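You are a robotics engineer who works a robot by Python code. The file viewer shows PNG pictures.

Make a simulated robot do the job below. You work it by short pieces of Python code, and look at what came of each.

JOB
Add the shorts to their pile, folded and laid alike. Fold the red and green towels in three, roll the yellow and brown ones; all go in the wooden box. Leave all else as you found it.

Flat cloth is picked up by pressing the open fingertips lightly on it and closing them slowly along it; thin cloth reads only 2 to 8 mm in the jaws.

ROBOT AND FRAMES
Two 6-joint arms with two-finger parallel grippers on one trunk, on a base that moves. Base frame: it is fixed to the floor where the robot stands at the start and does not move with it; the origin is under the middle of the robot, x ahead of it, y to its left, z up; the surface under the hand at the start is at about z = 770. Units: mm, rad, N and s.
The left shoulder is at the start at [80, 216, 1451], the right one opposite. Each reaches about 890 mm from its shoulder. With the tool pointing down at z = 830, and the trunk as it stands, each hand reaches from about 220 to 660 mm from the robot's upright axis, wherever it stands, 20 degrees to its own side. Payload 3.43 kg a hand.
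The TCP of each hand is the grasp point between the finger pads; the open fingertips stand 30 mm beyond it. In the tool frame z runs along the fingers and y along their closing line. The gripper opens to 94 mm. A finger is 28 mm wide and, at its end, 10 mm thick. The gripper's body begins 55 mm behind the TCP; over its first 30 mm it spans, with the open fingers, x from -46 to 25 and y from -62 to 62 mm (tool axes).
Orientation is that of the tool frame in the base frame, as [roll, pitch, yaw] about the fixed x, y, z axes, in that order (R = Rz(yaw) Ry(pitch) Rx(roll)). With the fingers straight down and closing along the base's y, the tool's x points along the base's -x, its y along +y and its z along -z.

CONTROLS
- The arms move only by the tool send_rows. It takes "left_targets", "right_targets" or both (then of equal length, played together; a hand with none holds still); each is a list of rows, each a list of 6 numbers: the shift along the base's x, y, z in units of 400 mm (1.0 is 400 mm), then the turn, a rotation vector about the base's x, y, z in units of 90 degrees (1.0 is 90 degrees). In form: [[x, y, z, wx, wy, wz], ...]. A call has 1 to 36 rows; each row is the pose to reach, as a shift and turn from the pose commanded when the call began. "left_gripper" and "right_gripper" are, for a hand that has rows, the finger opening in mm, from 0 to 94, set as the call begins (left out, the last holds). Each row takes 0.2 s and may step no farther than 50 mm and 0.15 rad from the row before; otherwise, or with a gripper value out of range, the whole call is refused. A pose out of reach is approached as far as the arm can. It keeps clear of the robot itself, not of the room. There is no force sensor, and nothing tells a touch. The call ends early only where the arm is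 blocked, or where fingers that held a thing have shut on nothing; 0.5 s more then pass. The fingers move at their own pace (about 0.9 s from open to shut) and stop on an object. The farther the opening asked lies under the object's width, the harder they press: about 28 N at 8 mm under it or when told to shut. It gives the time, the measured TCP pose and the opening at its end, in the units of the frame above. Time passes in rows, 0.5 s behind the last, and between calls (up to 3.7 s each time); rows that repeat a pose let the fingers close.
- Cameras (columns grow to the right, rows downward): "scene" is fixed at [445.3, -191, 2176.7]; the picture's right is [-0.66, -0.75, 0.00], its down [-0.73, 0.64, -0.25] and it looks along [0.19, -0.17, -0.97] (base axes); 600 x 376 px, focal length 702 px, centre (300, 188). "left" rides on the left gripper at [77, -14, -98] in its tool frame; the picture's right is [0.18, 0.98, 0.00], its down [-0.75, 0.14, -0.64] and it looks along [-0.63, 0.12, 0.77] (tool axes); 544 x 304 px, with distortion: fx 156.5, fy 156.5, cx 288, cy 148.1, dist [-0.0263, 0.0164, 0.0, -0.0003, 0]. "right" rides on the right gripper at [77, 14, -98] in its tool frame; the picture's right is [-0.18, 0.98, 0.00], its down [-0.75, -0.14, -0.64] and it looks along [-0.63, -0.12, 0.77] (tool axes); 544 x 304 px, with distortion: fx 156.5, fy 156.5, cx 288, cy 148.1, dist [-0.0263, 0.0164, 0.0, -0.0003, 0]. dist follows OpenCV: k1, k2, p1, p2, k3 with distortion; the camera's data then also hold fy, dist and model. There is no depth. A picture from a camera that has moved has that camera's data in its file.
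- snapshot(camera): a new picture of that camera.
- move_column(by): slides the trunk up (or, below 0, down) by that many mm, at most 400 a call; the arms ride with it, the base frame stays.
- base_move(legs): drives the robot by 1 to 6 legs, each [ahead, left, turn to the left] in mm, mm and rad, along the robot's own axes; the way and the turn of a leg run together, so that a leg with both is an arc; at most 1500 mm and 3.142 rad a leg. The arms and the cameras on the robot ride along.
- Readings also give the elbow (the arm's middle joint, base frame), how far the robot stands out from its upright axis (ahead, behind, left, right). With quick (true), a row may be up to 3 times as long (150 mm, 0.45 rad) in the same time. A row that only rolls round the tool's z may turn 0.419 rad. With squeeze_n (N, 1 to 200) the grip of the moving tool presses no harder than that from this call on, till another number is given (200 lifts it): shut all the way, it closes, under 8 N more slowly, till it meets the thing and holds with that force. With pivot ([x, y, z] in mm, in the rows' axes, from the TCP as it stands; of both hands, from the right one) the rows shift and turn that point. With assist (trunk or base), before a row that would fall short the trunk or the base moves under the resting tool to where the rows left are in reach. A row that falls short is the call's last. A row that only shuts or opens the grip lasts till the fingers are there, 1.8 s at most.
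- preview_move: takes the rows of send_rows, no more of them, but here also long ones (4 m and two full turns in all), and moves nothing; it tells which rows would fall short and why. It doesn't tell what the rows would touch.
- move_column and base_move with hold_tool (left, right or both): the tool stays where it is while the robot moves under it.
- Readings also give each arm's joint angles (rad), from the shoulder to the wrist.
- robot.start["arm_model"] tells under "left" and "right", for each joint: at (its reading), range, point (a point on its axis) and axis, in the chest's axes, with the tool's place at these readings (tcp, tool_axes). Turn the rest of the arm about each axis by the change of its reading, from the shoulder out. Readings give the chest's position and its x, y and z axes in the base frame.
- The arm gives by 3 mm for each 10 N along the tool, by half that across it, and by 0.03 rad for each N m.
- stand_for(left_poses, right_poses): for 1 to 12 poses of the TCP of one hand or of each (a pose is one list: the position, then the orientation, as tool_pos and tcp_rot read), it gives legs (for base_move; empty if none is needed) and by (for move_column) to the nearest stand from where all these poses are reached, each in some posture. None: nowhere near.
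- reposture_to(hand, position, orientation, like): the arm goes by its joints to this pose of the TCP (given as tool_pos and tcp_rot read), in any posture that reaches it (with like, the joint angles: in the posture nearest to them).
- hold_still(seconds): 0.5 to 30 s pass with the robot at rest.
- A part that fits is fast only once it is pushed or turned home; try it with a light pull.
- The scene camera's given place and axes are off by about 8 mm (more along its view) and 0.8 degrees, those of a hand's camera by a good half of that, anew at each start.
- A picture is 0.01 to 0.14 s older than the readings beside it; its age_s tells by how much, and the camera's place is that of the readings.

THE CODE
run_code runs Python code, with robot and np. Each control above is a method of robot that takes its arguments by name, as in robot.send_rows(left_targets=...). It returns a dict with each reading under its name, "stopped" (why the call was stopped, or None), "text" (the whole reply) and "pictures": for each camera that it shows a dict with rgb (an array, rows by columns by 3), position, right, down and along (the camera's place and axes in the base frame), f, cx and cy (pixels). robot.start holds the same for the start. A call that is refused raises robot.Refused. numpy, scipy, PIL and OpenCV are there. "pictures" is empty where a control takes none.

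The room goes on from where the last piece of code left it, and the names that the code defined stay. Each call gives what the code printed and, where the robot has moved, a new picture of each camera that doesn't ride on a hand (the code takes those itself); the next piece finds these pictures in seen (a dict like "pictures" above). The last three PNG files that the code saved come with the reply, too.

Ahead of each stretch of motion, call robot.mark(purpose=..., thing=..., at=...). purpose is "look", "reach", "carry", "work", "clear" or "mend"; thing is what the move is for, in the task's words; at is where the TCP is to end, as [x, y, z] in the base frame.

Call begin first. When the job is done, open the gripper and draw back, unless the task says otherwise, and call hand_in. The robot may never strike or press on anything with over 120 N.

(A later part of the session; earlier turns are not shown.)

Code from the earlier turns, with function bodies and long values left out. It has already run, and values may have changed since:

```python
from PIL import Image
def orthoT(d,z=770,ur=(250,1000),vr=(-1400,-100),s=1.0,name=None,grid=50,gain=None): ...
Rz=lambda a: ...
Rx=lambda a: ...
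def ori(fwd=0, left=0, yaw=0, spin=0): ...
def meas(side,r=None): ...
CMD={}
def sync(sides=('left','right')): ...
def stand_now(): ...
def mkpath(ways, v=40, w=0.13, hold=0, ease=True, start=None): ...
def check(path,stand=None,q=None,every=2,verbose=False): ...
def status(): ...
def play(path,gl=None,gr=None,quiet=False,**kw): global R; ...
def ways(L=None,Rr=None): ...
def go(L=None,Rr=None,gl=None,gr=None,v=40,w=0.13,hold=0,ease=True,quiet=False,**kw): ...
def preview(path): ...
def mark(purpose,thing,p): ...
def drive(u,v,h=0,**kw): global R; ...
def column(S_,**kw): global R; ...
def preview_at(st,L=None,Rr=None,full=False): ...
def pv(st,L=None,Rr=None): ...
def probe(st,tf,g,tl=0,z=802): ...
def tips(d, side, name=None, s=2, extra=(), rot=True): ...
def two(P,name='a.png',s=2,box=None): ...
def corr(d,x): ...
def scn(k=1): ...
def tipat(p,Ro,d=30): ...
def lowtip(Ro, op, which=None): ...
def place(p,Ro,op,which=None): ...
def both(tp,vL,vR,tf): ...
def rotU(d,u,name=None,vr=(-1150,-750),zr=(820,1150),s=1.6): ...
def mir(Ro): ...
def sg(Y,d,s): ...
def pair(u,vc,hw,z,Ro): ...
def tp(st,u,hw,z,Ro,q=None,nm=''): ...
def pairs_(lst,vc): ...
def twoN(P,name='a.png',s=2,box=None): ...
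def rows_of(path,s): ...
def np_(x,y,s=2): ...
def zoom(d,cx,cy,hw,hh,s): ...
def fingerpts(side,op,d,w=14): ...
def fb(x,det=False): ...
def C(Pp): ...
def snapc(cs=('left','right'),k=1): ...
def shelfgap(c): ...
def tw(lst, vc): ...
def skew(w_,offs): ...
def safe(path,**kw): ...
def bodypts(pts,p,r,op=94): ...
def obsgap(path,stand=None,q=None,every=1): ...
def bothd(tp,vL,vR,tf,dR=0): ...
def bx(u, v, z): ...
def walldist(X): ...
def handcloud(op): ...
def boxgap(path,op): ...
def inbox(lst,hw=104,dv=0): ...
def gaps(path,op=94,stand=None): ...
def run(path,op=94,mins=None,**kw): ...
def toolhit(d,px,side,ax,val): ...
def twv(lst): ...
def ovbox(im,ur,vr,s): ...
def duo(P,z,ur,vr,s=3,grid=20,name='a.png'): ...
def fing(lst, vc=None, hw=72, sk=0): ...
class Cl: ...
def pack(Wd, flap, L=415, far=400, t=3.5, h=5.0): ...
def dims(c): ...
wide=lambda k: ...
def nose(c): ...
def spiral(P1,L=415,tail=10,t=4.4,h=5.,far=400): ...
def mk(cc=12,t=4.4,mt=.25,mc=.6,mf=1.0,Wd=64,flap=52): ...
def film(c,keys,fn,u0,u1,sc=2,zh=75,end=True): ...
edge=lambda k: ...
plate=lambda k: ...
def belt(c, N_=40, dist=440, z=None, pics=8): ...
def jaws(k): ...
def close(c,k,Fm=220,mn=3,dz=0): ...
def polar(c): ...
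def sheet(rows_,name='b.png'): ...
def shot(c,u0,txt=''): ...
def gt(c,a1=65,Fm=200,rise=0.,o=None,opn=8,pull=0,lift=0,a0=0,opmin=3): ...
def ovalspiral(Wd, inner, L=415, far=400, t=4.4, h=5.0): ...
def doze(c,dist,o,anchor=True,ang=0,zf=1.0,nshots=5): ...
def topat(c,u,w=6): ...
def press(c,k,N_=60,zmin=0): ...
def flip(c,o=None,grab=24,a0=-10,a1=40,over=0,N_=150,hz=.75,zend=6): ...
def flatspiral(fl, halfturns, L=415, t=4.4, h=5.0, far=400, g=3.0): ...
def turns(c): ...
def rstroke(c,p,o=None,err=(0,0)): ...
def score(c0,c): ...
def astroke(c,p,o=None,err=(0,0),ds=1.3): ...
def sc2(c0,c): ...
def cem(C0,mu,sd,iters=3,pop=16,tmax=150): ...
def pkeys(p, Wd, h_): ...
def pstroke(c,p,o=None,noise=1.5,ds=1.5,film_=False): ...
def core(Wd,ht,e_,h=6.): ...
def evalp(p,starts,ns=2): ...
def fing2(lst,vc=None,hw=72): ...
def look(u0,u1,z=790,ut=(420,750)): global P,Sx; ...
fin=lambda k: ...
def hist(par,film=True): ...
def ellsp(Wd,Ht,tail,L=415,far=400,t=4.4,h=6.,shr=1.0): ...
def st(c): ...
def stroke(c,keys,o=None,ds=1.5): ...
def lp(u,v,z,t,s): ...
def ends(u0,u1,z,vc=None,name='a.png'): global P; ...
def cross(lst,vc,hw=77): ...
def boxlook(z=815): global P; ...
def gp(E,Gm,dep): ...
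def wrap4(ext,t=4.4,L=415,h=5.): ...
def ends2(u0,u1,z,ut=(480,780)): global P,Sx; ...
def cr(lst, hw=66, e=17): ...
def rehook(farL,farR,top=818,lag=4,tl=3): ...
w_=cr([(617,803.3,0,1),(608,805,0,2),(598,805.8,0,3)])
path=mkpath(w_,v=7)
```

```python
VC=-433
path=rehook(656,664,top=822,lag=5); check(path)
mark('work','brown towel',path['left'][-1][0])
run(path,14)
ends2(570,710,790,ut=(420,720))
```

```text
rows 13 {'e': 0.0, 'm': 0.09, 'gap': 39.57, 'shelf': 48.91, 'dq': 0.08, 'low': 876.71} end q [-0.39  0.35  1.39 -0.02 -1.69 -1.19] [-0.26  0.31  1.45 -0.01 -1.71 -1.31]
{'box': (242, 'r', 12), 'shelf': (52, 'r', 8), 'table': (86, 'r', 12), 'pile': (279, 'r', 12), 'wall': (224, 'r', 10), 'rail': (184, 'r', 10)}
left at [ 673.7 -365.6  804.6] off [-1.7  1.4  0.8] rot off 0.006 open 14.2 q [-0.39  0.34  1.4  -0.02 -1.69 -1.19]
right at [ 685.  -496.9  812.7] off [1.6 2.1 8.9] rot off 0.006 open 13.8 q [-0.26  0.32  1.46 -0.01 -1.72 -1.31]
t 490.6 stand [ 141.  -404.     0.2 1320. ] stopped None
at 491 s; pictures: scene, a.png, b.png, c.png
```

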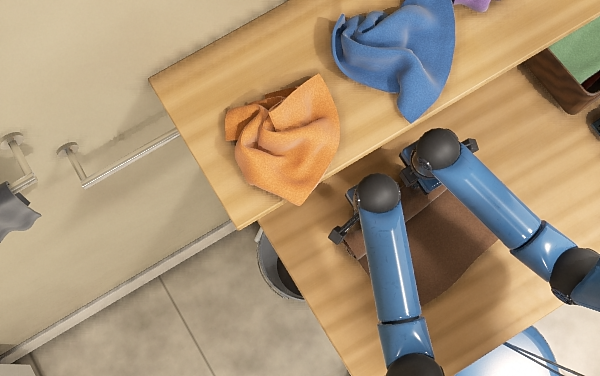

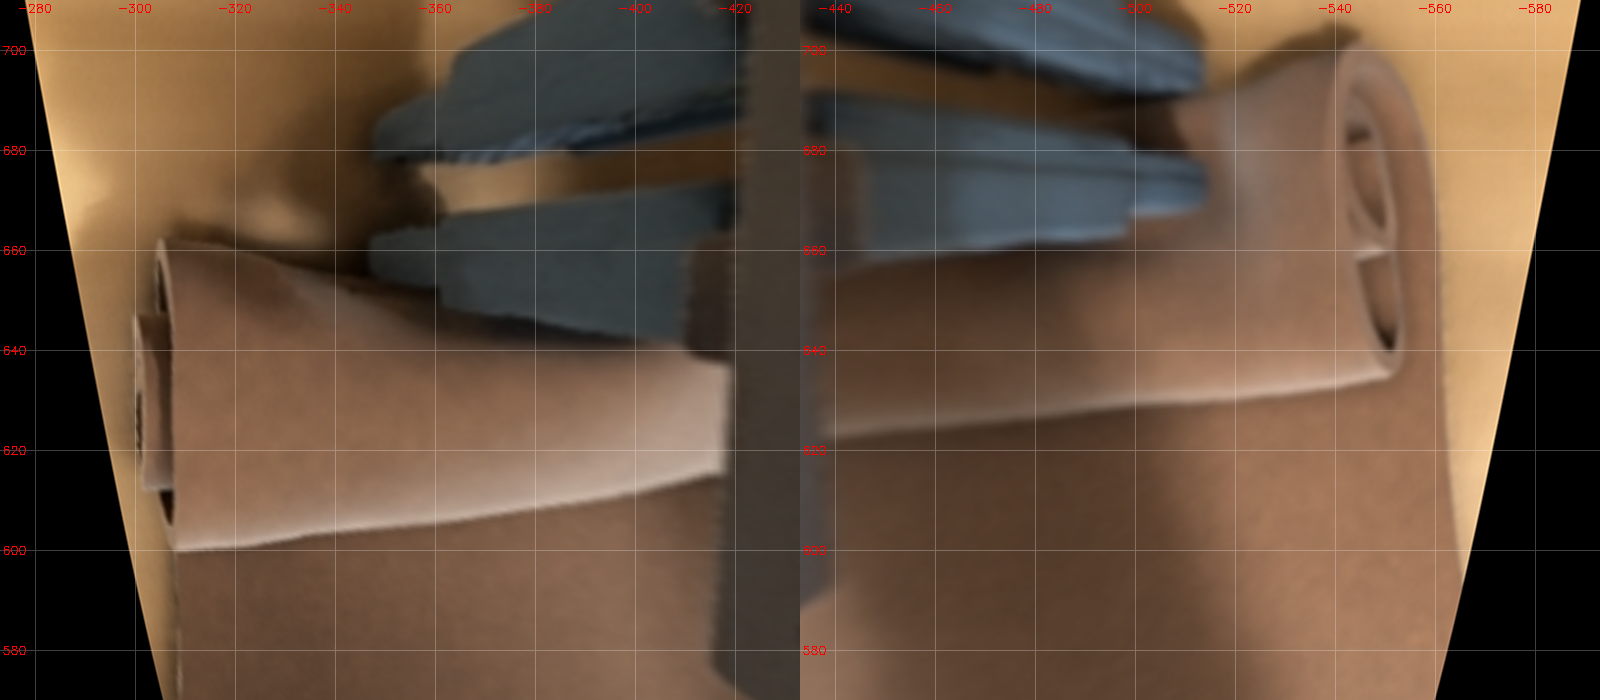

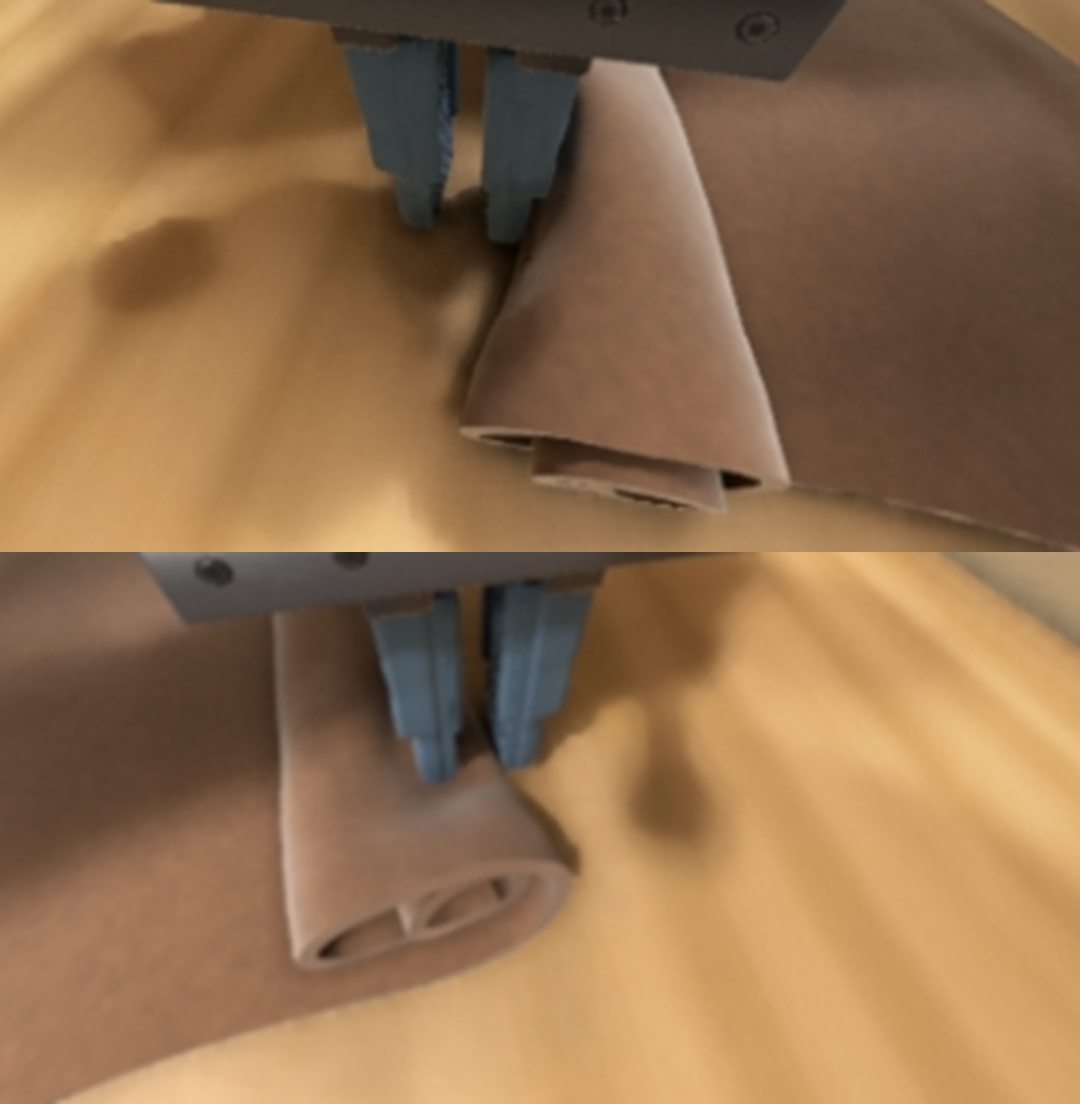

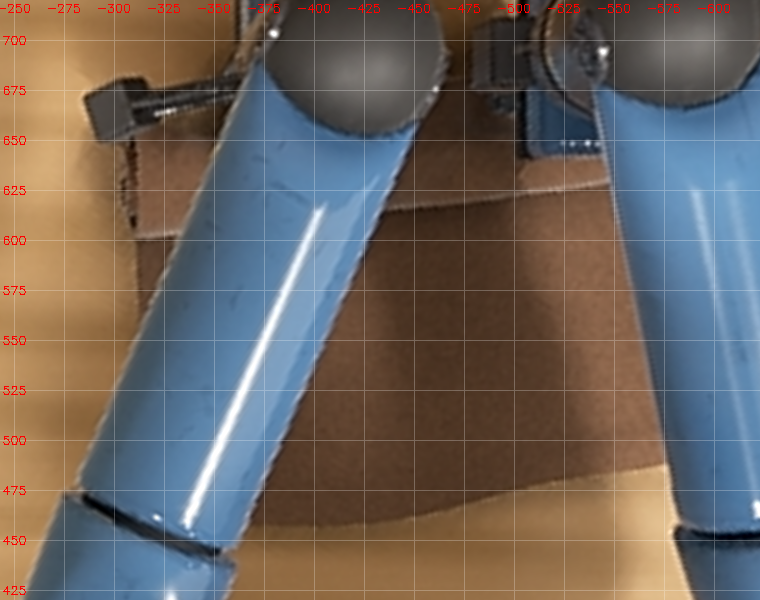

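```python
PSI=7.; O_=np.array([630.,-431.])
def cq(side,s,z,t=0,hw=66,e=17):
    # near edge at s along the towel, in the towel's own frame
    sg_=1 if side=='left' else -1; o_=Rz(PSI)@ori(fwd=t,spin=-90*sg_)
    p=np.r_[O_,0]+Rz(PSI)@np.array([s-630+e*np.cos(np.radians(t)),sg_*hw,z+e*np.sin(np.radians(t))])
    return (tipat(p,o_),o_)
Rw=[lp(685,-499,795,3,90),cq('right',672,812,3),cq('right',712,806,4)]
path=mkpath({'right':Rw},v=16); path['left']=[CMD['left']]*len(path['right']); check(path)
mark('mend','brown towel',Rw[-1][0])
run(path,14)
ends2(590,750,790,ut=(420,740))
```

```text
rows 7 {'e': 0.0, 'm': 0.21, 'gap': 39.39, 'shelf': 53.72, 'dq': 0.05, 'low': 876.71} end q [-0.39  0.35  1.38 -0.02 -1.69 -1.19] [-0.26  0.47  1.3  -0.01 -1.7  -1.43]
{'box': (243, 'r', 0), 'shelf': (55, 'r', 3), 'table': (86, 'l', 6), 'pile': (282, 'r', 0), 'wall': (173, 'r', 6), 'rail': (136, 'r', 6)}
left at [ 675.2 -365.7  803.6] off [-0.2  1.3 -0.2] rot off 0.003 open 14.4 q [-0.39  0.34  1.4  -0.02 -1.69 -1.19]
right at [ 734.  -482.7  837.3] off [-0.2  2.   0.2] rot off 0.008 open 14.1 q [-0.26  0.47  1.31 -0.   -1.71 -1.43]
t 492.8 stand [ 143.7 -404.1    0.2 1319.7] stopped None
at 493 s; pictures: scene, a.png, b.png, c.png
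```

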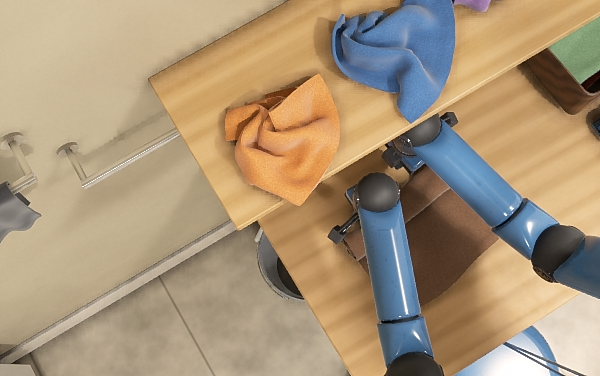

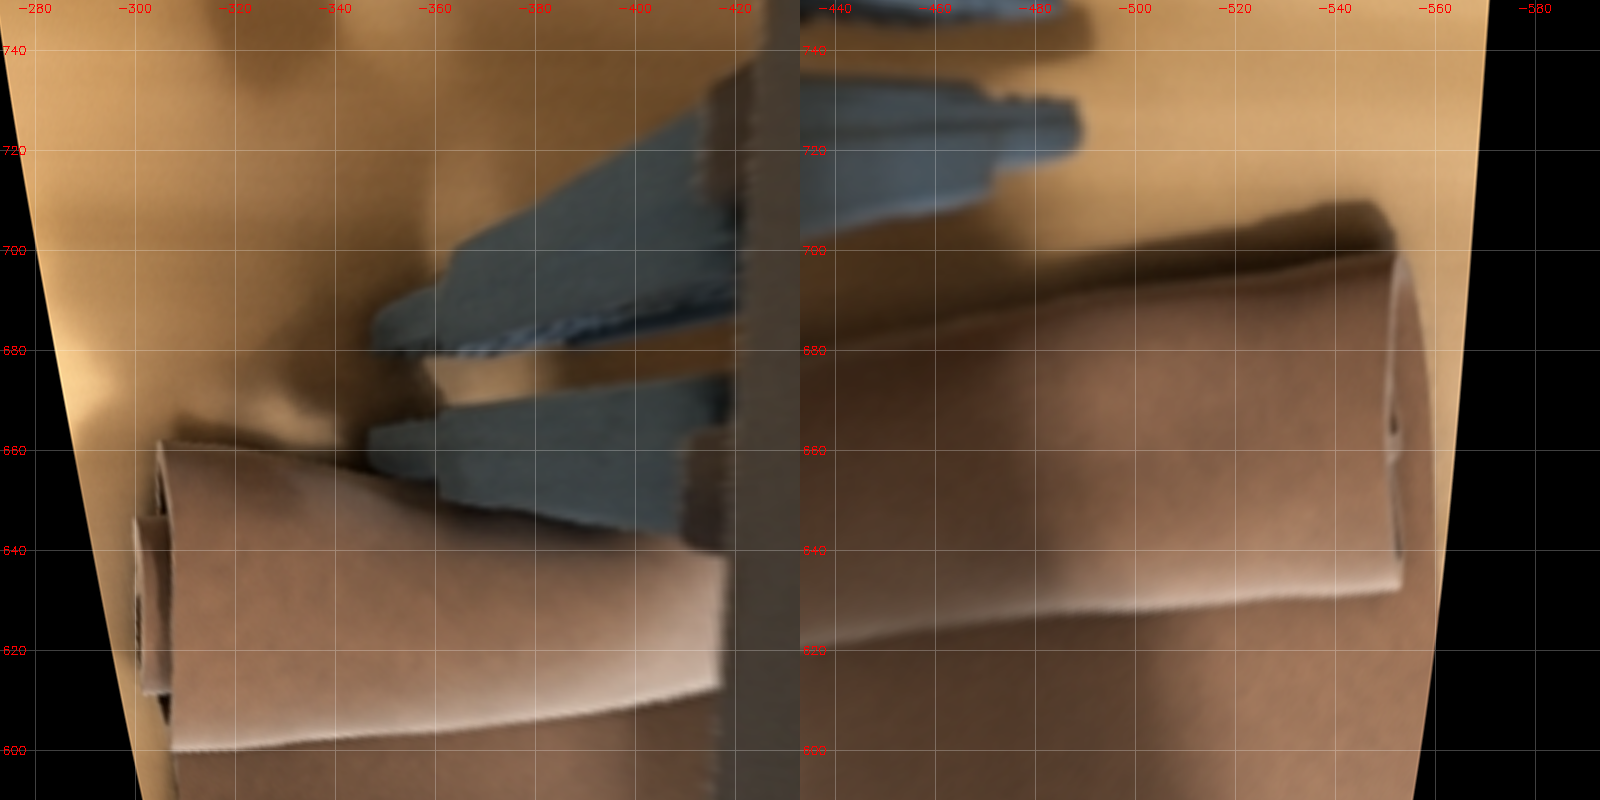

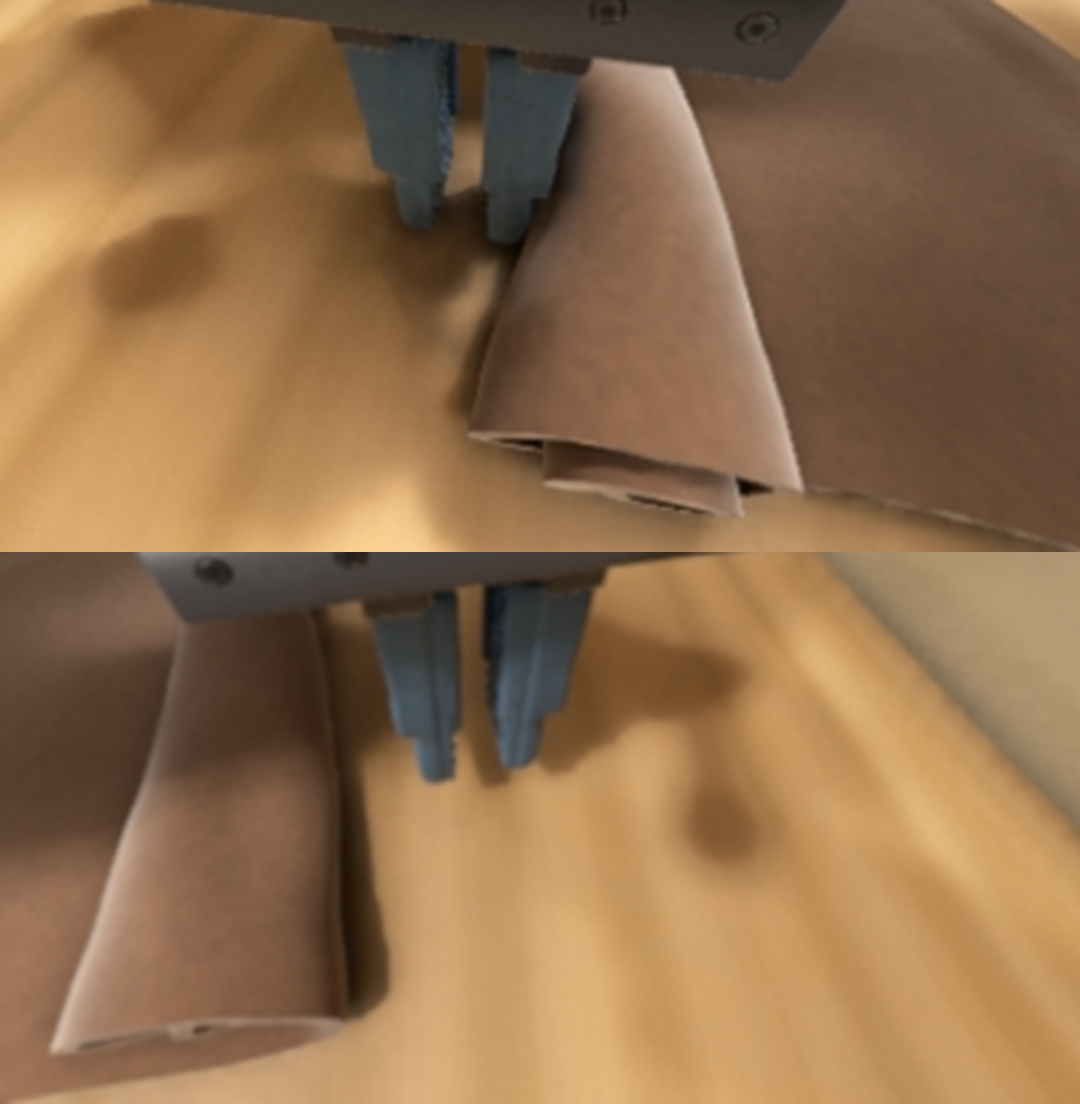

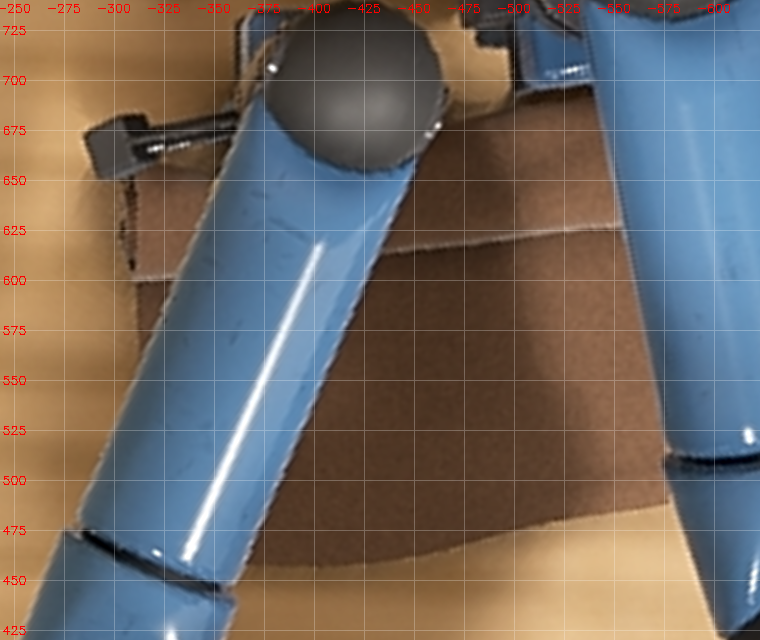

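```python
def cq2(lst): return ways([cq('left',a,z,t) for a,b,z,t in lst],[cq('right',b,z,t) for a,b,z,t in lst])
w_=cq2([(666,694,773,3),(666,691,773,3),(662,680,773,3),(649,665,787,2),(636,650,798,1),(622,634,804,0),(606,615,807,0)])
w_['right'][0]=cq('right',695,786,3)
path=mkpath(w_,v=10); check(path)
mark('work','brown towel',w_['left'][-1][0])
run(path,14)
ends2(540,690,800,ut=(400,700))
```

```text
rows 14 {'e': 0.0, 'm': 0.11, 'gap': 42.23, 'shelf': 62.05, 'dq': 0.04, 'low': 876.71} end q [-0.43  0.23  1.67  0.   -1.9  -1.02] [-0.28  0.24  1.66  0.   -1.89 -1.4 ]
{'box': (250, 'r', 5), 'shelf': (64, 'r', 0), 'table': (86, 'r', 4), 'pile': (288, 'r', 13), 'wall': (177, 'r', 0), 'rail': (141, 'r', 0)}
left at [ 614.7 -365.3  837. ] off [-0.3  1.1  0. ] rot off 0.004 open 14.4 q [-0.43  0.23  1.67 -0.   -1.9  -1.02]
right at [ 638.9 -494.5  836.9] off [-1.1  1.7 -0.1] rot off 0.003 open 14.1 q [-0.29  0.23  1.66  0.   -1.89 -1.4 ]
t 496.3 stand [ 143.6 -404.2    0.2 1319.7] stopped None
at 496 s; pictures: scene, a.png, b.png, c.png
```

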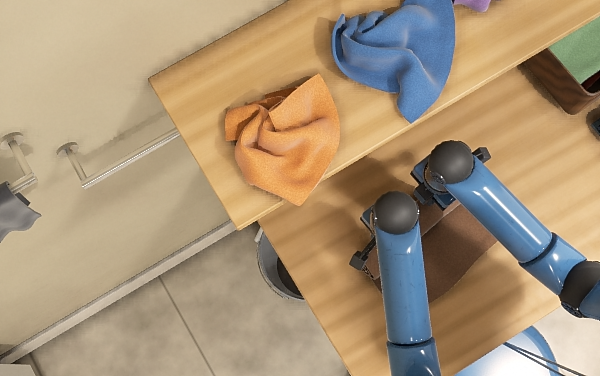

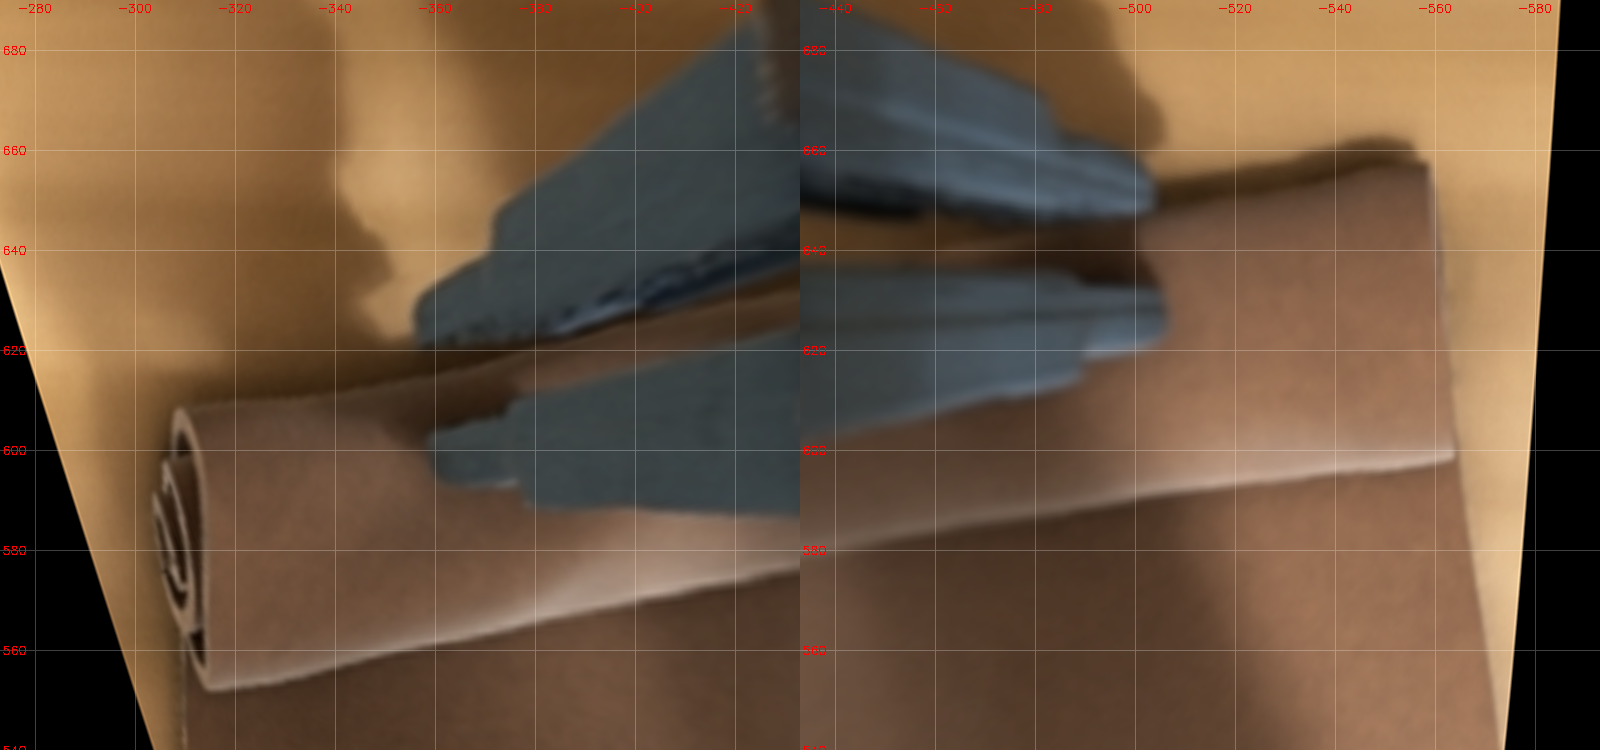

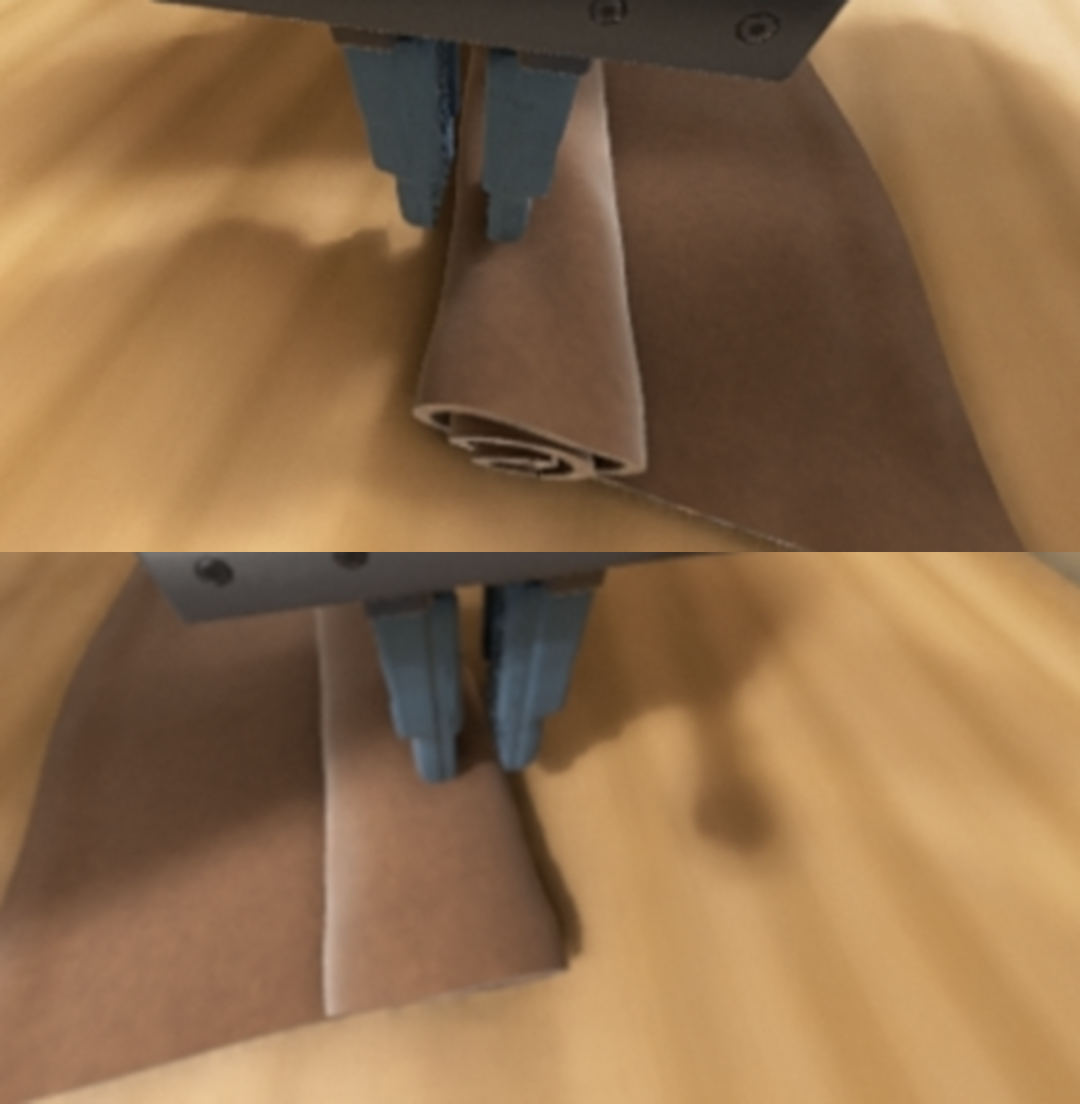

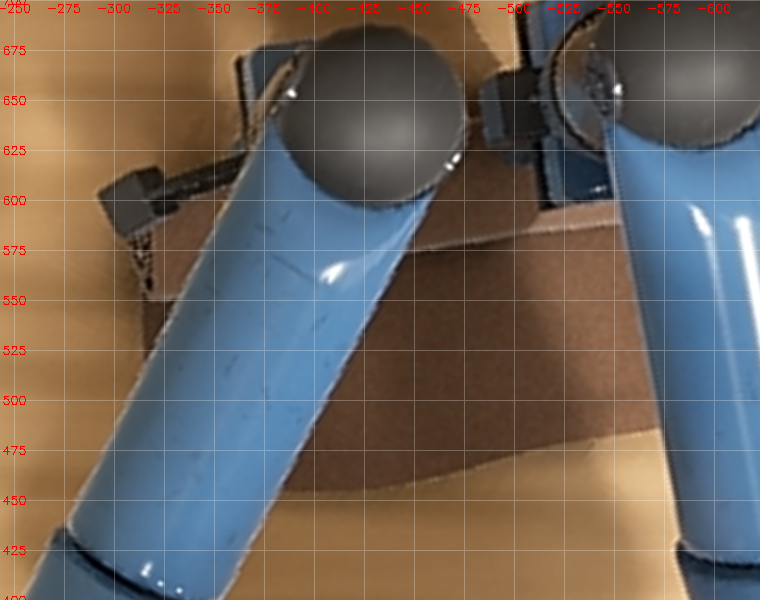

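```python
w_=cq2([(588,593,807.3,0),(570,571,807.3,0)])
path=mkpath(w_,v=10); check(path)
mark('work','brown towel',w_['left'][-1][0])
run(path,14)
ends2(510,660,800,ut=(400,700))
```

```text
rows 6 {'e': 0.0, 'm': 0.07, 'gap': 41.92, 'shelf': 68.18, 'dq': 0.03, 'low': 909.65} end q [-0.48  0.15  1.78  0.   -1.93 -0.98] [-0.3   0.12  1.81  0.   -1.93 -1.39]
{'box': (249, 'r', 4), 'shelf': (72, 'r', 0), 'table': (122, 'l', 0), 'pile': (280, 'r', 5), 'wall': (269, 'r', 0), 'rail': (218, 'r', 0)}
left at [ 578.8 -369.1  836.7] off [-0.5  1.6 -0.6] rot off 0.004 open 14.4 q [-0.48  0.14  1.78 -0.   -1.93 -0.98]
right at [ 595.3 -499.7  837.9] off [-1.   1.9  0.6] rot off 0.004 open 14.1 q [-0.31  0.12  1.82  0.   -1.93 -1.38]
t 497.8 stand [ 143.3 -404.2    0.2 1319.7] stopped None
at 498 s; pictures: scene, a.png, b.png, c.png
```

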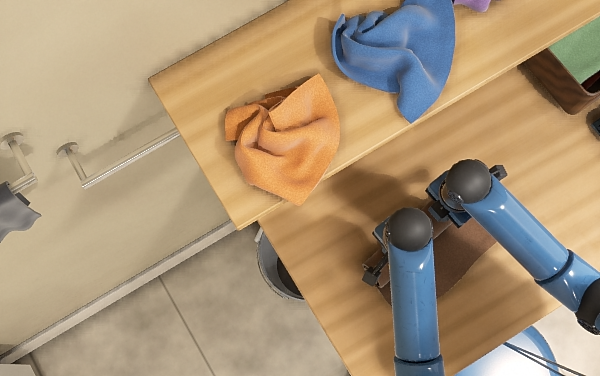

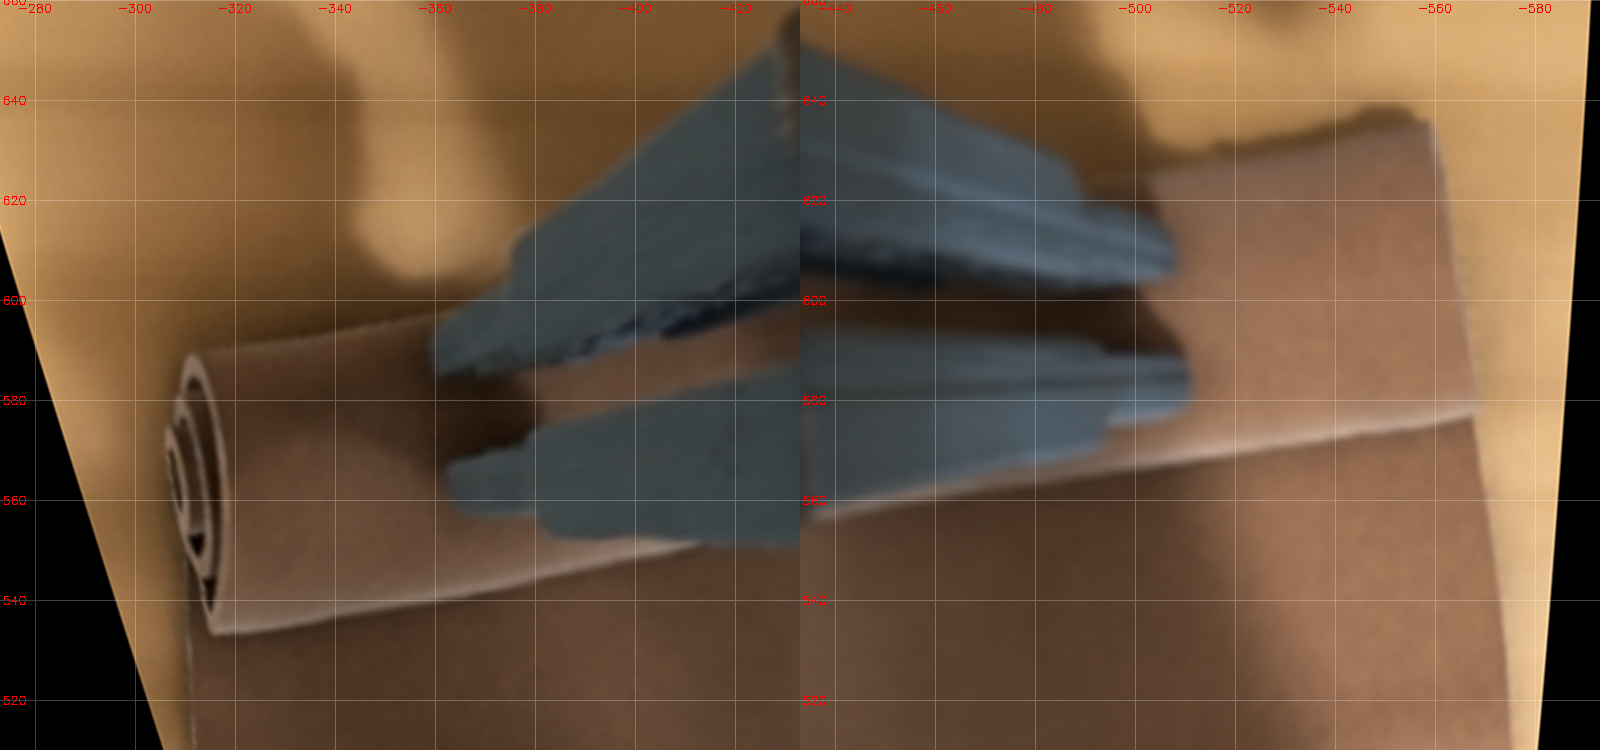

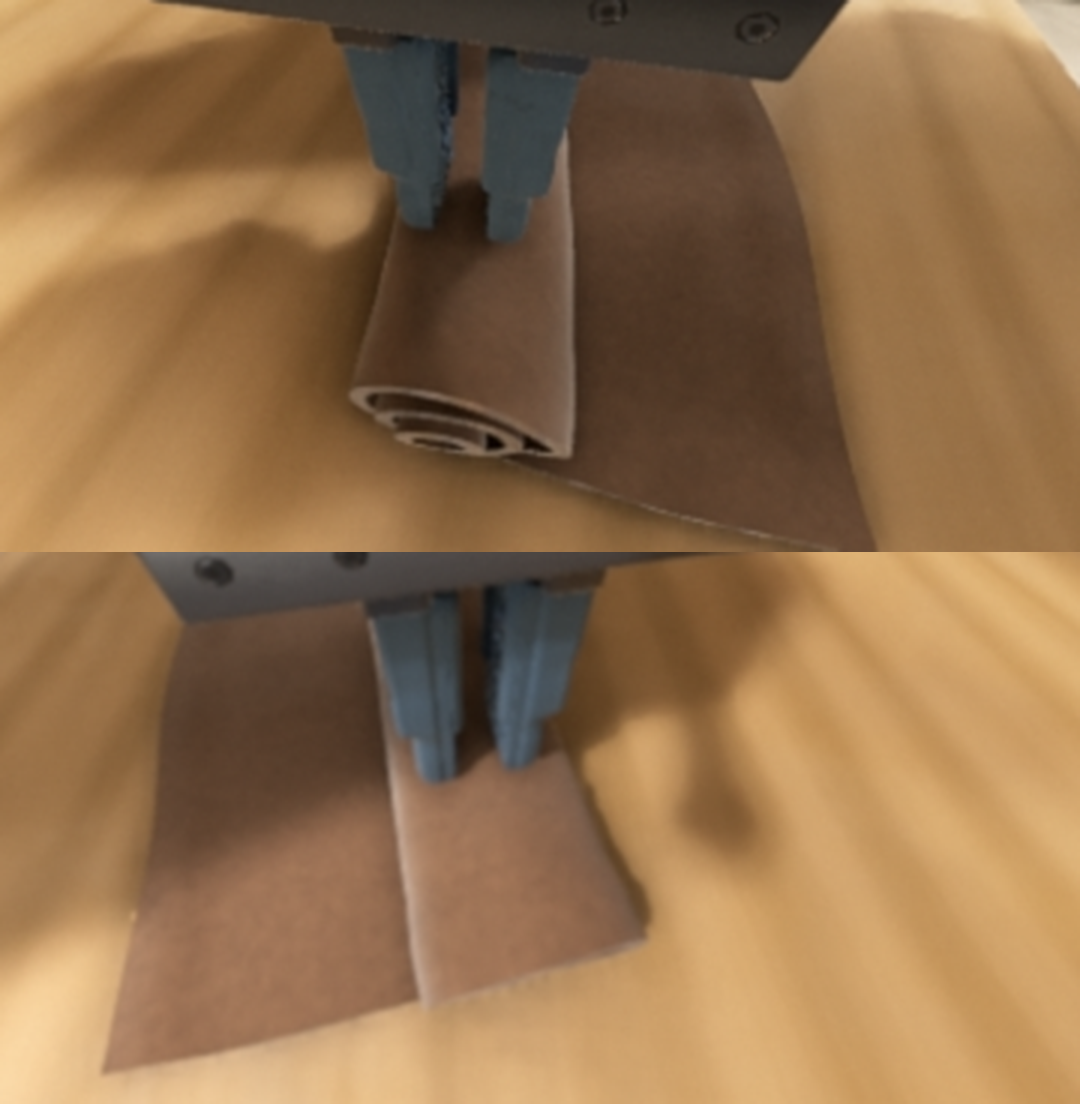

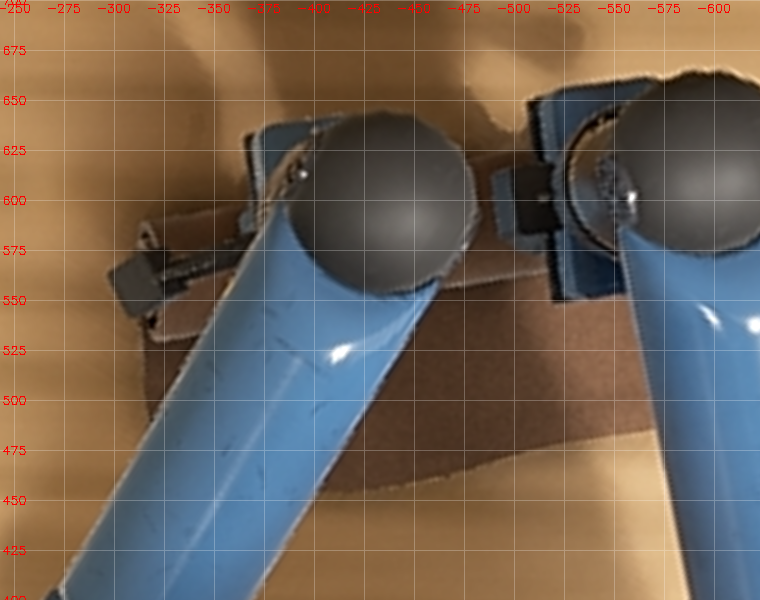

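```python
w_=cq2([(556,559,807.3,0),(542,548,807,1)])
path=mkpath(w_,v=10)
mark('work','brown towel',w_['left'][-1][0])
run(path,14)
P=snapc(k=3)
a0=np.hstack([orthoT(P['left'],z=800,ur=(500,640),vr=(VC,VC+160),s=5,grid=20),orthoT(P['right'],z=800,ur=(500,640),vr=(VC-160,VC),s=5,grid=20)])
Lw=[cq('left',545,819,4),cq('left',580,823,5),cq('left',608,812,4)]
path=mkpath({'left':Lw},v=19); path['right']=[CMD['right']]*len(path['left']); check(path)
run(path,14)
ends2(510,660,795,ut=(400,700)); Image.fromarray(a0).save('b.png')
```

```text
{'box': (249, 'r', 4), 'shelf': (95, 'r', 0), 'table': (121, 'l', 3), 'pile': (277, 'r', 4), 'wall': (311, 'r', 0), 'rail': (260, 'r', 0)}
left at [ 550.9 -373.   837.8] off [-0.   1.2  0.5] rot off 0.003 open 14.4 q [-0.52  0.08  1.87 -0.01 -1.93 -0.93]
right at [ 572.3 -502.4  837.6] off [-0.7  2.1  0.3] rot off 0.004 open 14.1 q [-0.32  0.05  1.9  -0.   -1.93 -1.37]
t 499.1 stand [ 143.2 -404.2    0.2 1319.7] stopped None
rows 6 {'e': 0.0, 'm': 0.07, 'gap': 42.97, 'shelf': 81.88, 'dq': 0.05, 'low': 904.89} end q [-0.45  0.2   1.73 -0.04 -1.87 -1.02] [-0.32  0.05  1.9  -0.   -1.93 -1.37]
{'box': (249, 'r', 5), 'shelf': (86, 'l', 5), 'table': (121, 'r', 0), 'pile': (277, 'r', 0), 'wall': (290, 'l', 5), 'rail': (251, 'l', 5)}
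left at [ 615.1 -365.4  842.9] off [ 0.3  1.  -0.2] rot off 0.004 open 14.4 q [-0.44  0.2   1.73 -0.04 -1.87 -1.02]
right at [ 572.8 -502.6  837.4] off [-0.2  1.9  0.1] rot off 0.004 open 14.1 q [-0.32  0.05  1.9   0.   -1.94 -1.37]
t 500.7 stand [ 143.8 -404.2    0.2 1319.7] stopped None
at 501 s; pictures: scene, a.png, c.png, b.png
```

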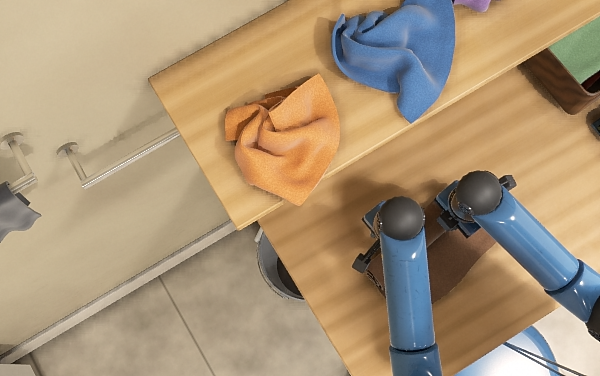

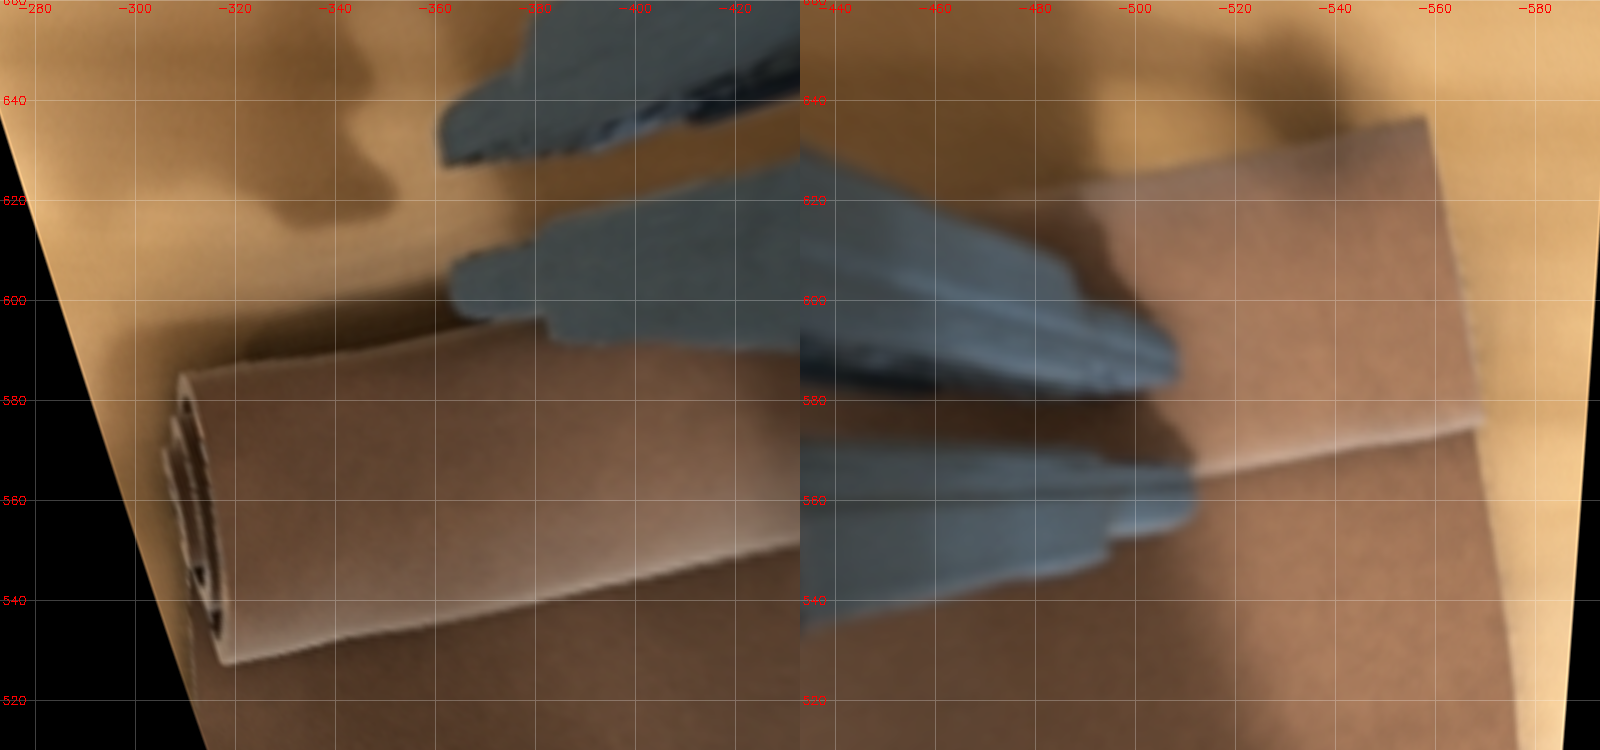

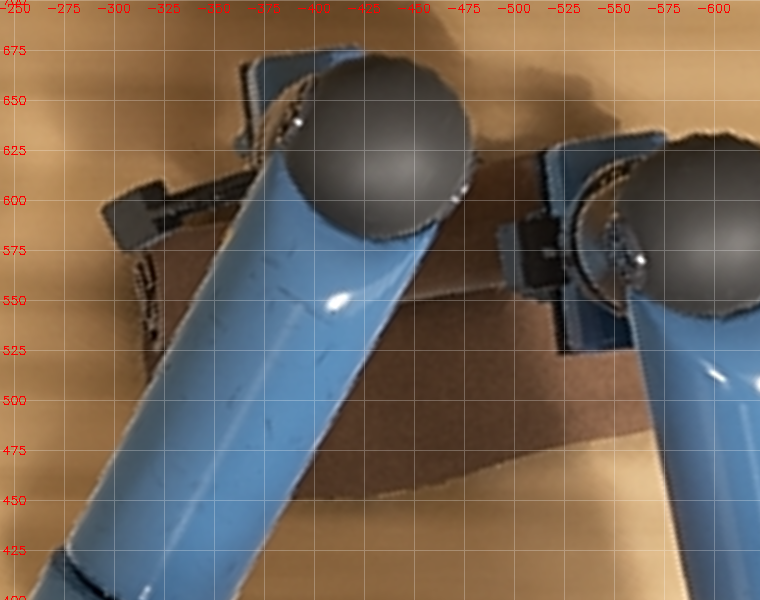

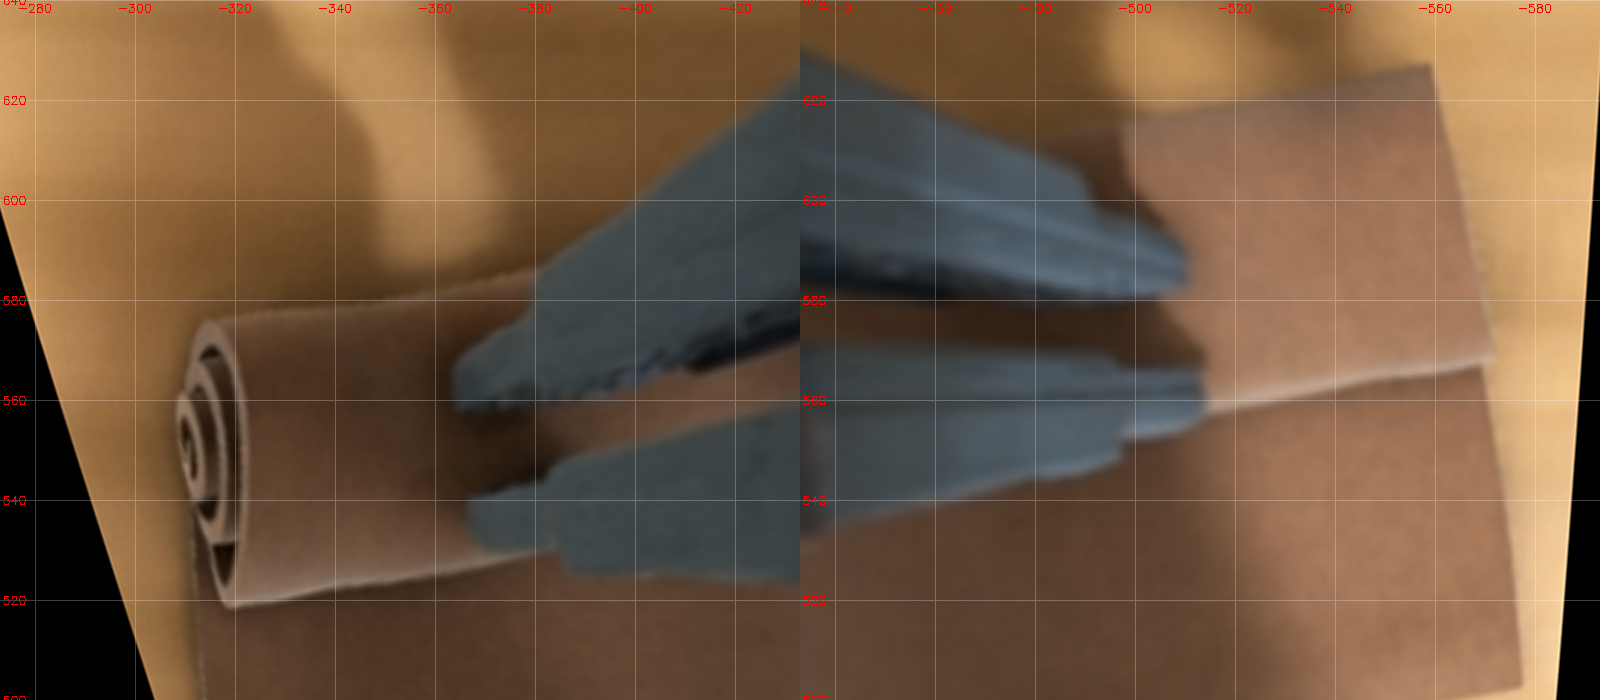

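```python
Lw=[cq('left',612,795,3),cq('left',610,773,3),cq('left',607,773,3),cq('left',607,773,3),cq('left',606,773,3)]
Rw=[cq('right',552,820,4),cq('right',590,824,5),cq('right',626,812,4),cq('right',630,790,3),cq('right',627,773,3)]
path=mkpath({'left':Lw,'right':Rw},v=19); check(path)
mark('work','brown towel',Rw[-1][0])
run(path,14)
print([meas(s)[0][2]-CMD[s][0][2] for s in CMD])
assert max(meas(s)[0][2]-CMD[s][0][2] for s in CMD)<2
w_=cq2([(599,612,773,3),(585,597,787,2),(571,582,799,2),(556,565,806,1),(537,544,809.5,1)])
path=mkpath(w_,v=10); check(path)
mark('work','brown towel',w_['left'][-1][0])
run(path,14)
ends2(470,620,803,ut=(380,680))
```

```text
rows 9 {'e': 0.0, 'm': 0.07, 'gap': 43.59, 'shelf': 63.05, 'dq': 0.07, 'low': 876.71} end q [-0.44  0.18  1.62 -0.03 -1.76 -1.01] [-0.29  0.22  1.57 -0.01 -1.74 -1.41]
{'box': (247, 'r', 8), 'shelf': (67, 'r', 4), 'table': (86, 'r', 8), 'pile': (279, 'r', 8), 'wall': (253, 'r', 6), 'rail': (214, 'r', 6)}
left at [ 612.9 -365.3  803.4] off [-0.5  1.3 -0.4] rot off 0.004 open 14.2 q [-0.44  0.18  1.63 -0.03 -1.76 -1.01]
right at [ 649.9 -492.9  803.9] off [-0.5  2.1  0.1] rot off 0.003 open 14.1 q [-0.29  0.22  1.57 -0.01 -1.74 -1.4 ]
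t 502.9 stand [ 143.5 -404.3    0.2 1319.7] stopped None
[np.float64(-0.4485972987671403), np.float64(0.05140270123285973)]
rows 11 {'e': 0.0, 'm': 0.07, 'gap': 42.11, 'shelf': 93.41, 'dq': 0.04, 'low': 876.71} end q [-0.53  0.07  1.88 -0.01 -1.94 -0.92] [-0.32  0.04  1.92 -0.   -1.94 -1.37]
{'box': (246, 'r', 2), 'shelf': (97, 'r', 5), 'table': (86, 'r', 1), 'pile': (275, 'r', 1), 'wall': (262, 'r', 0), 'rail': (228, 'r', 0)}
left at [ 545.8 -373.9  839.6] off [-0.2  0.9 -0.2] rot off 0.005 open 14.4 q [-0.53  0.07  1.88 -0.02 -1.94 -0.92]
right at [ 568.6 -503.   839.7] off [-0.4  2.  -0.1] rot off 0.002 open 14.1 q [-0.32  0.04  1.92 -0.   -1.94 -1.37]
t 505.6 stand [ 143.5 -404.3    0.2 1319.7] stopped None
at 510 s; pictures: scene, a.png, b.png, c.png
```

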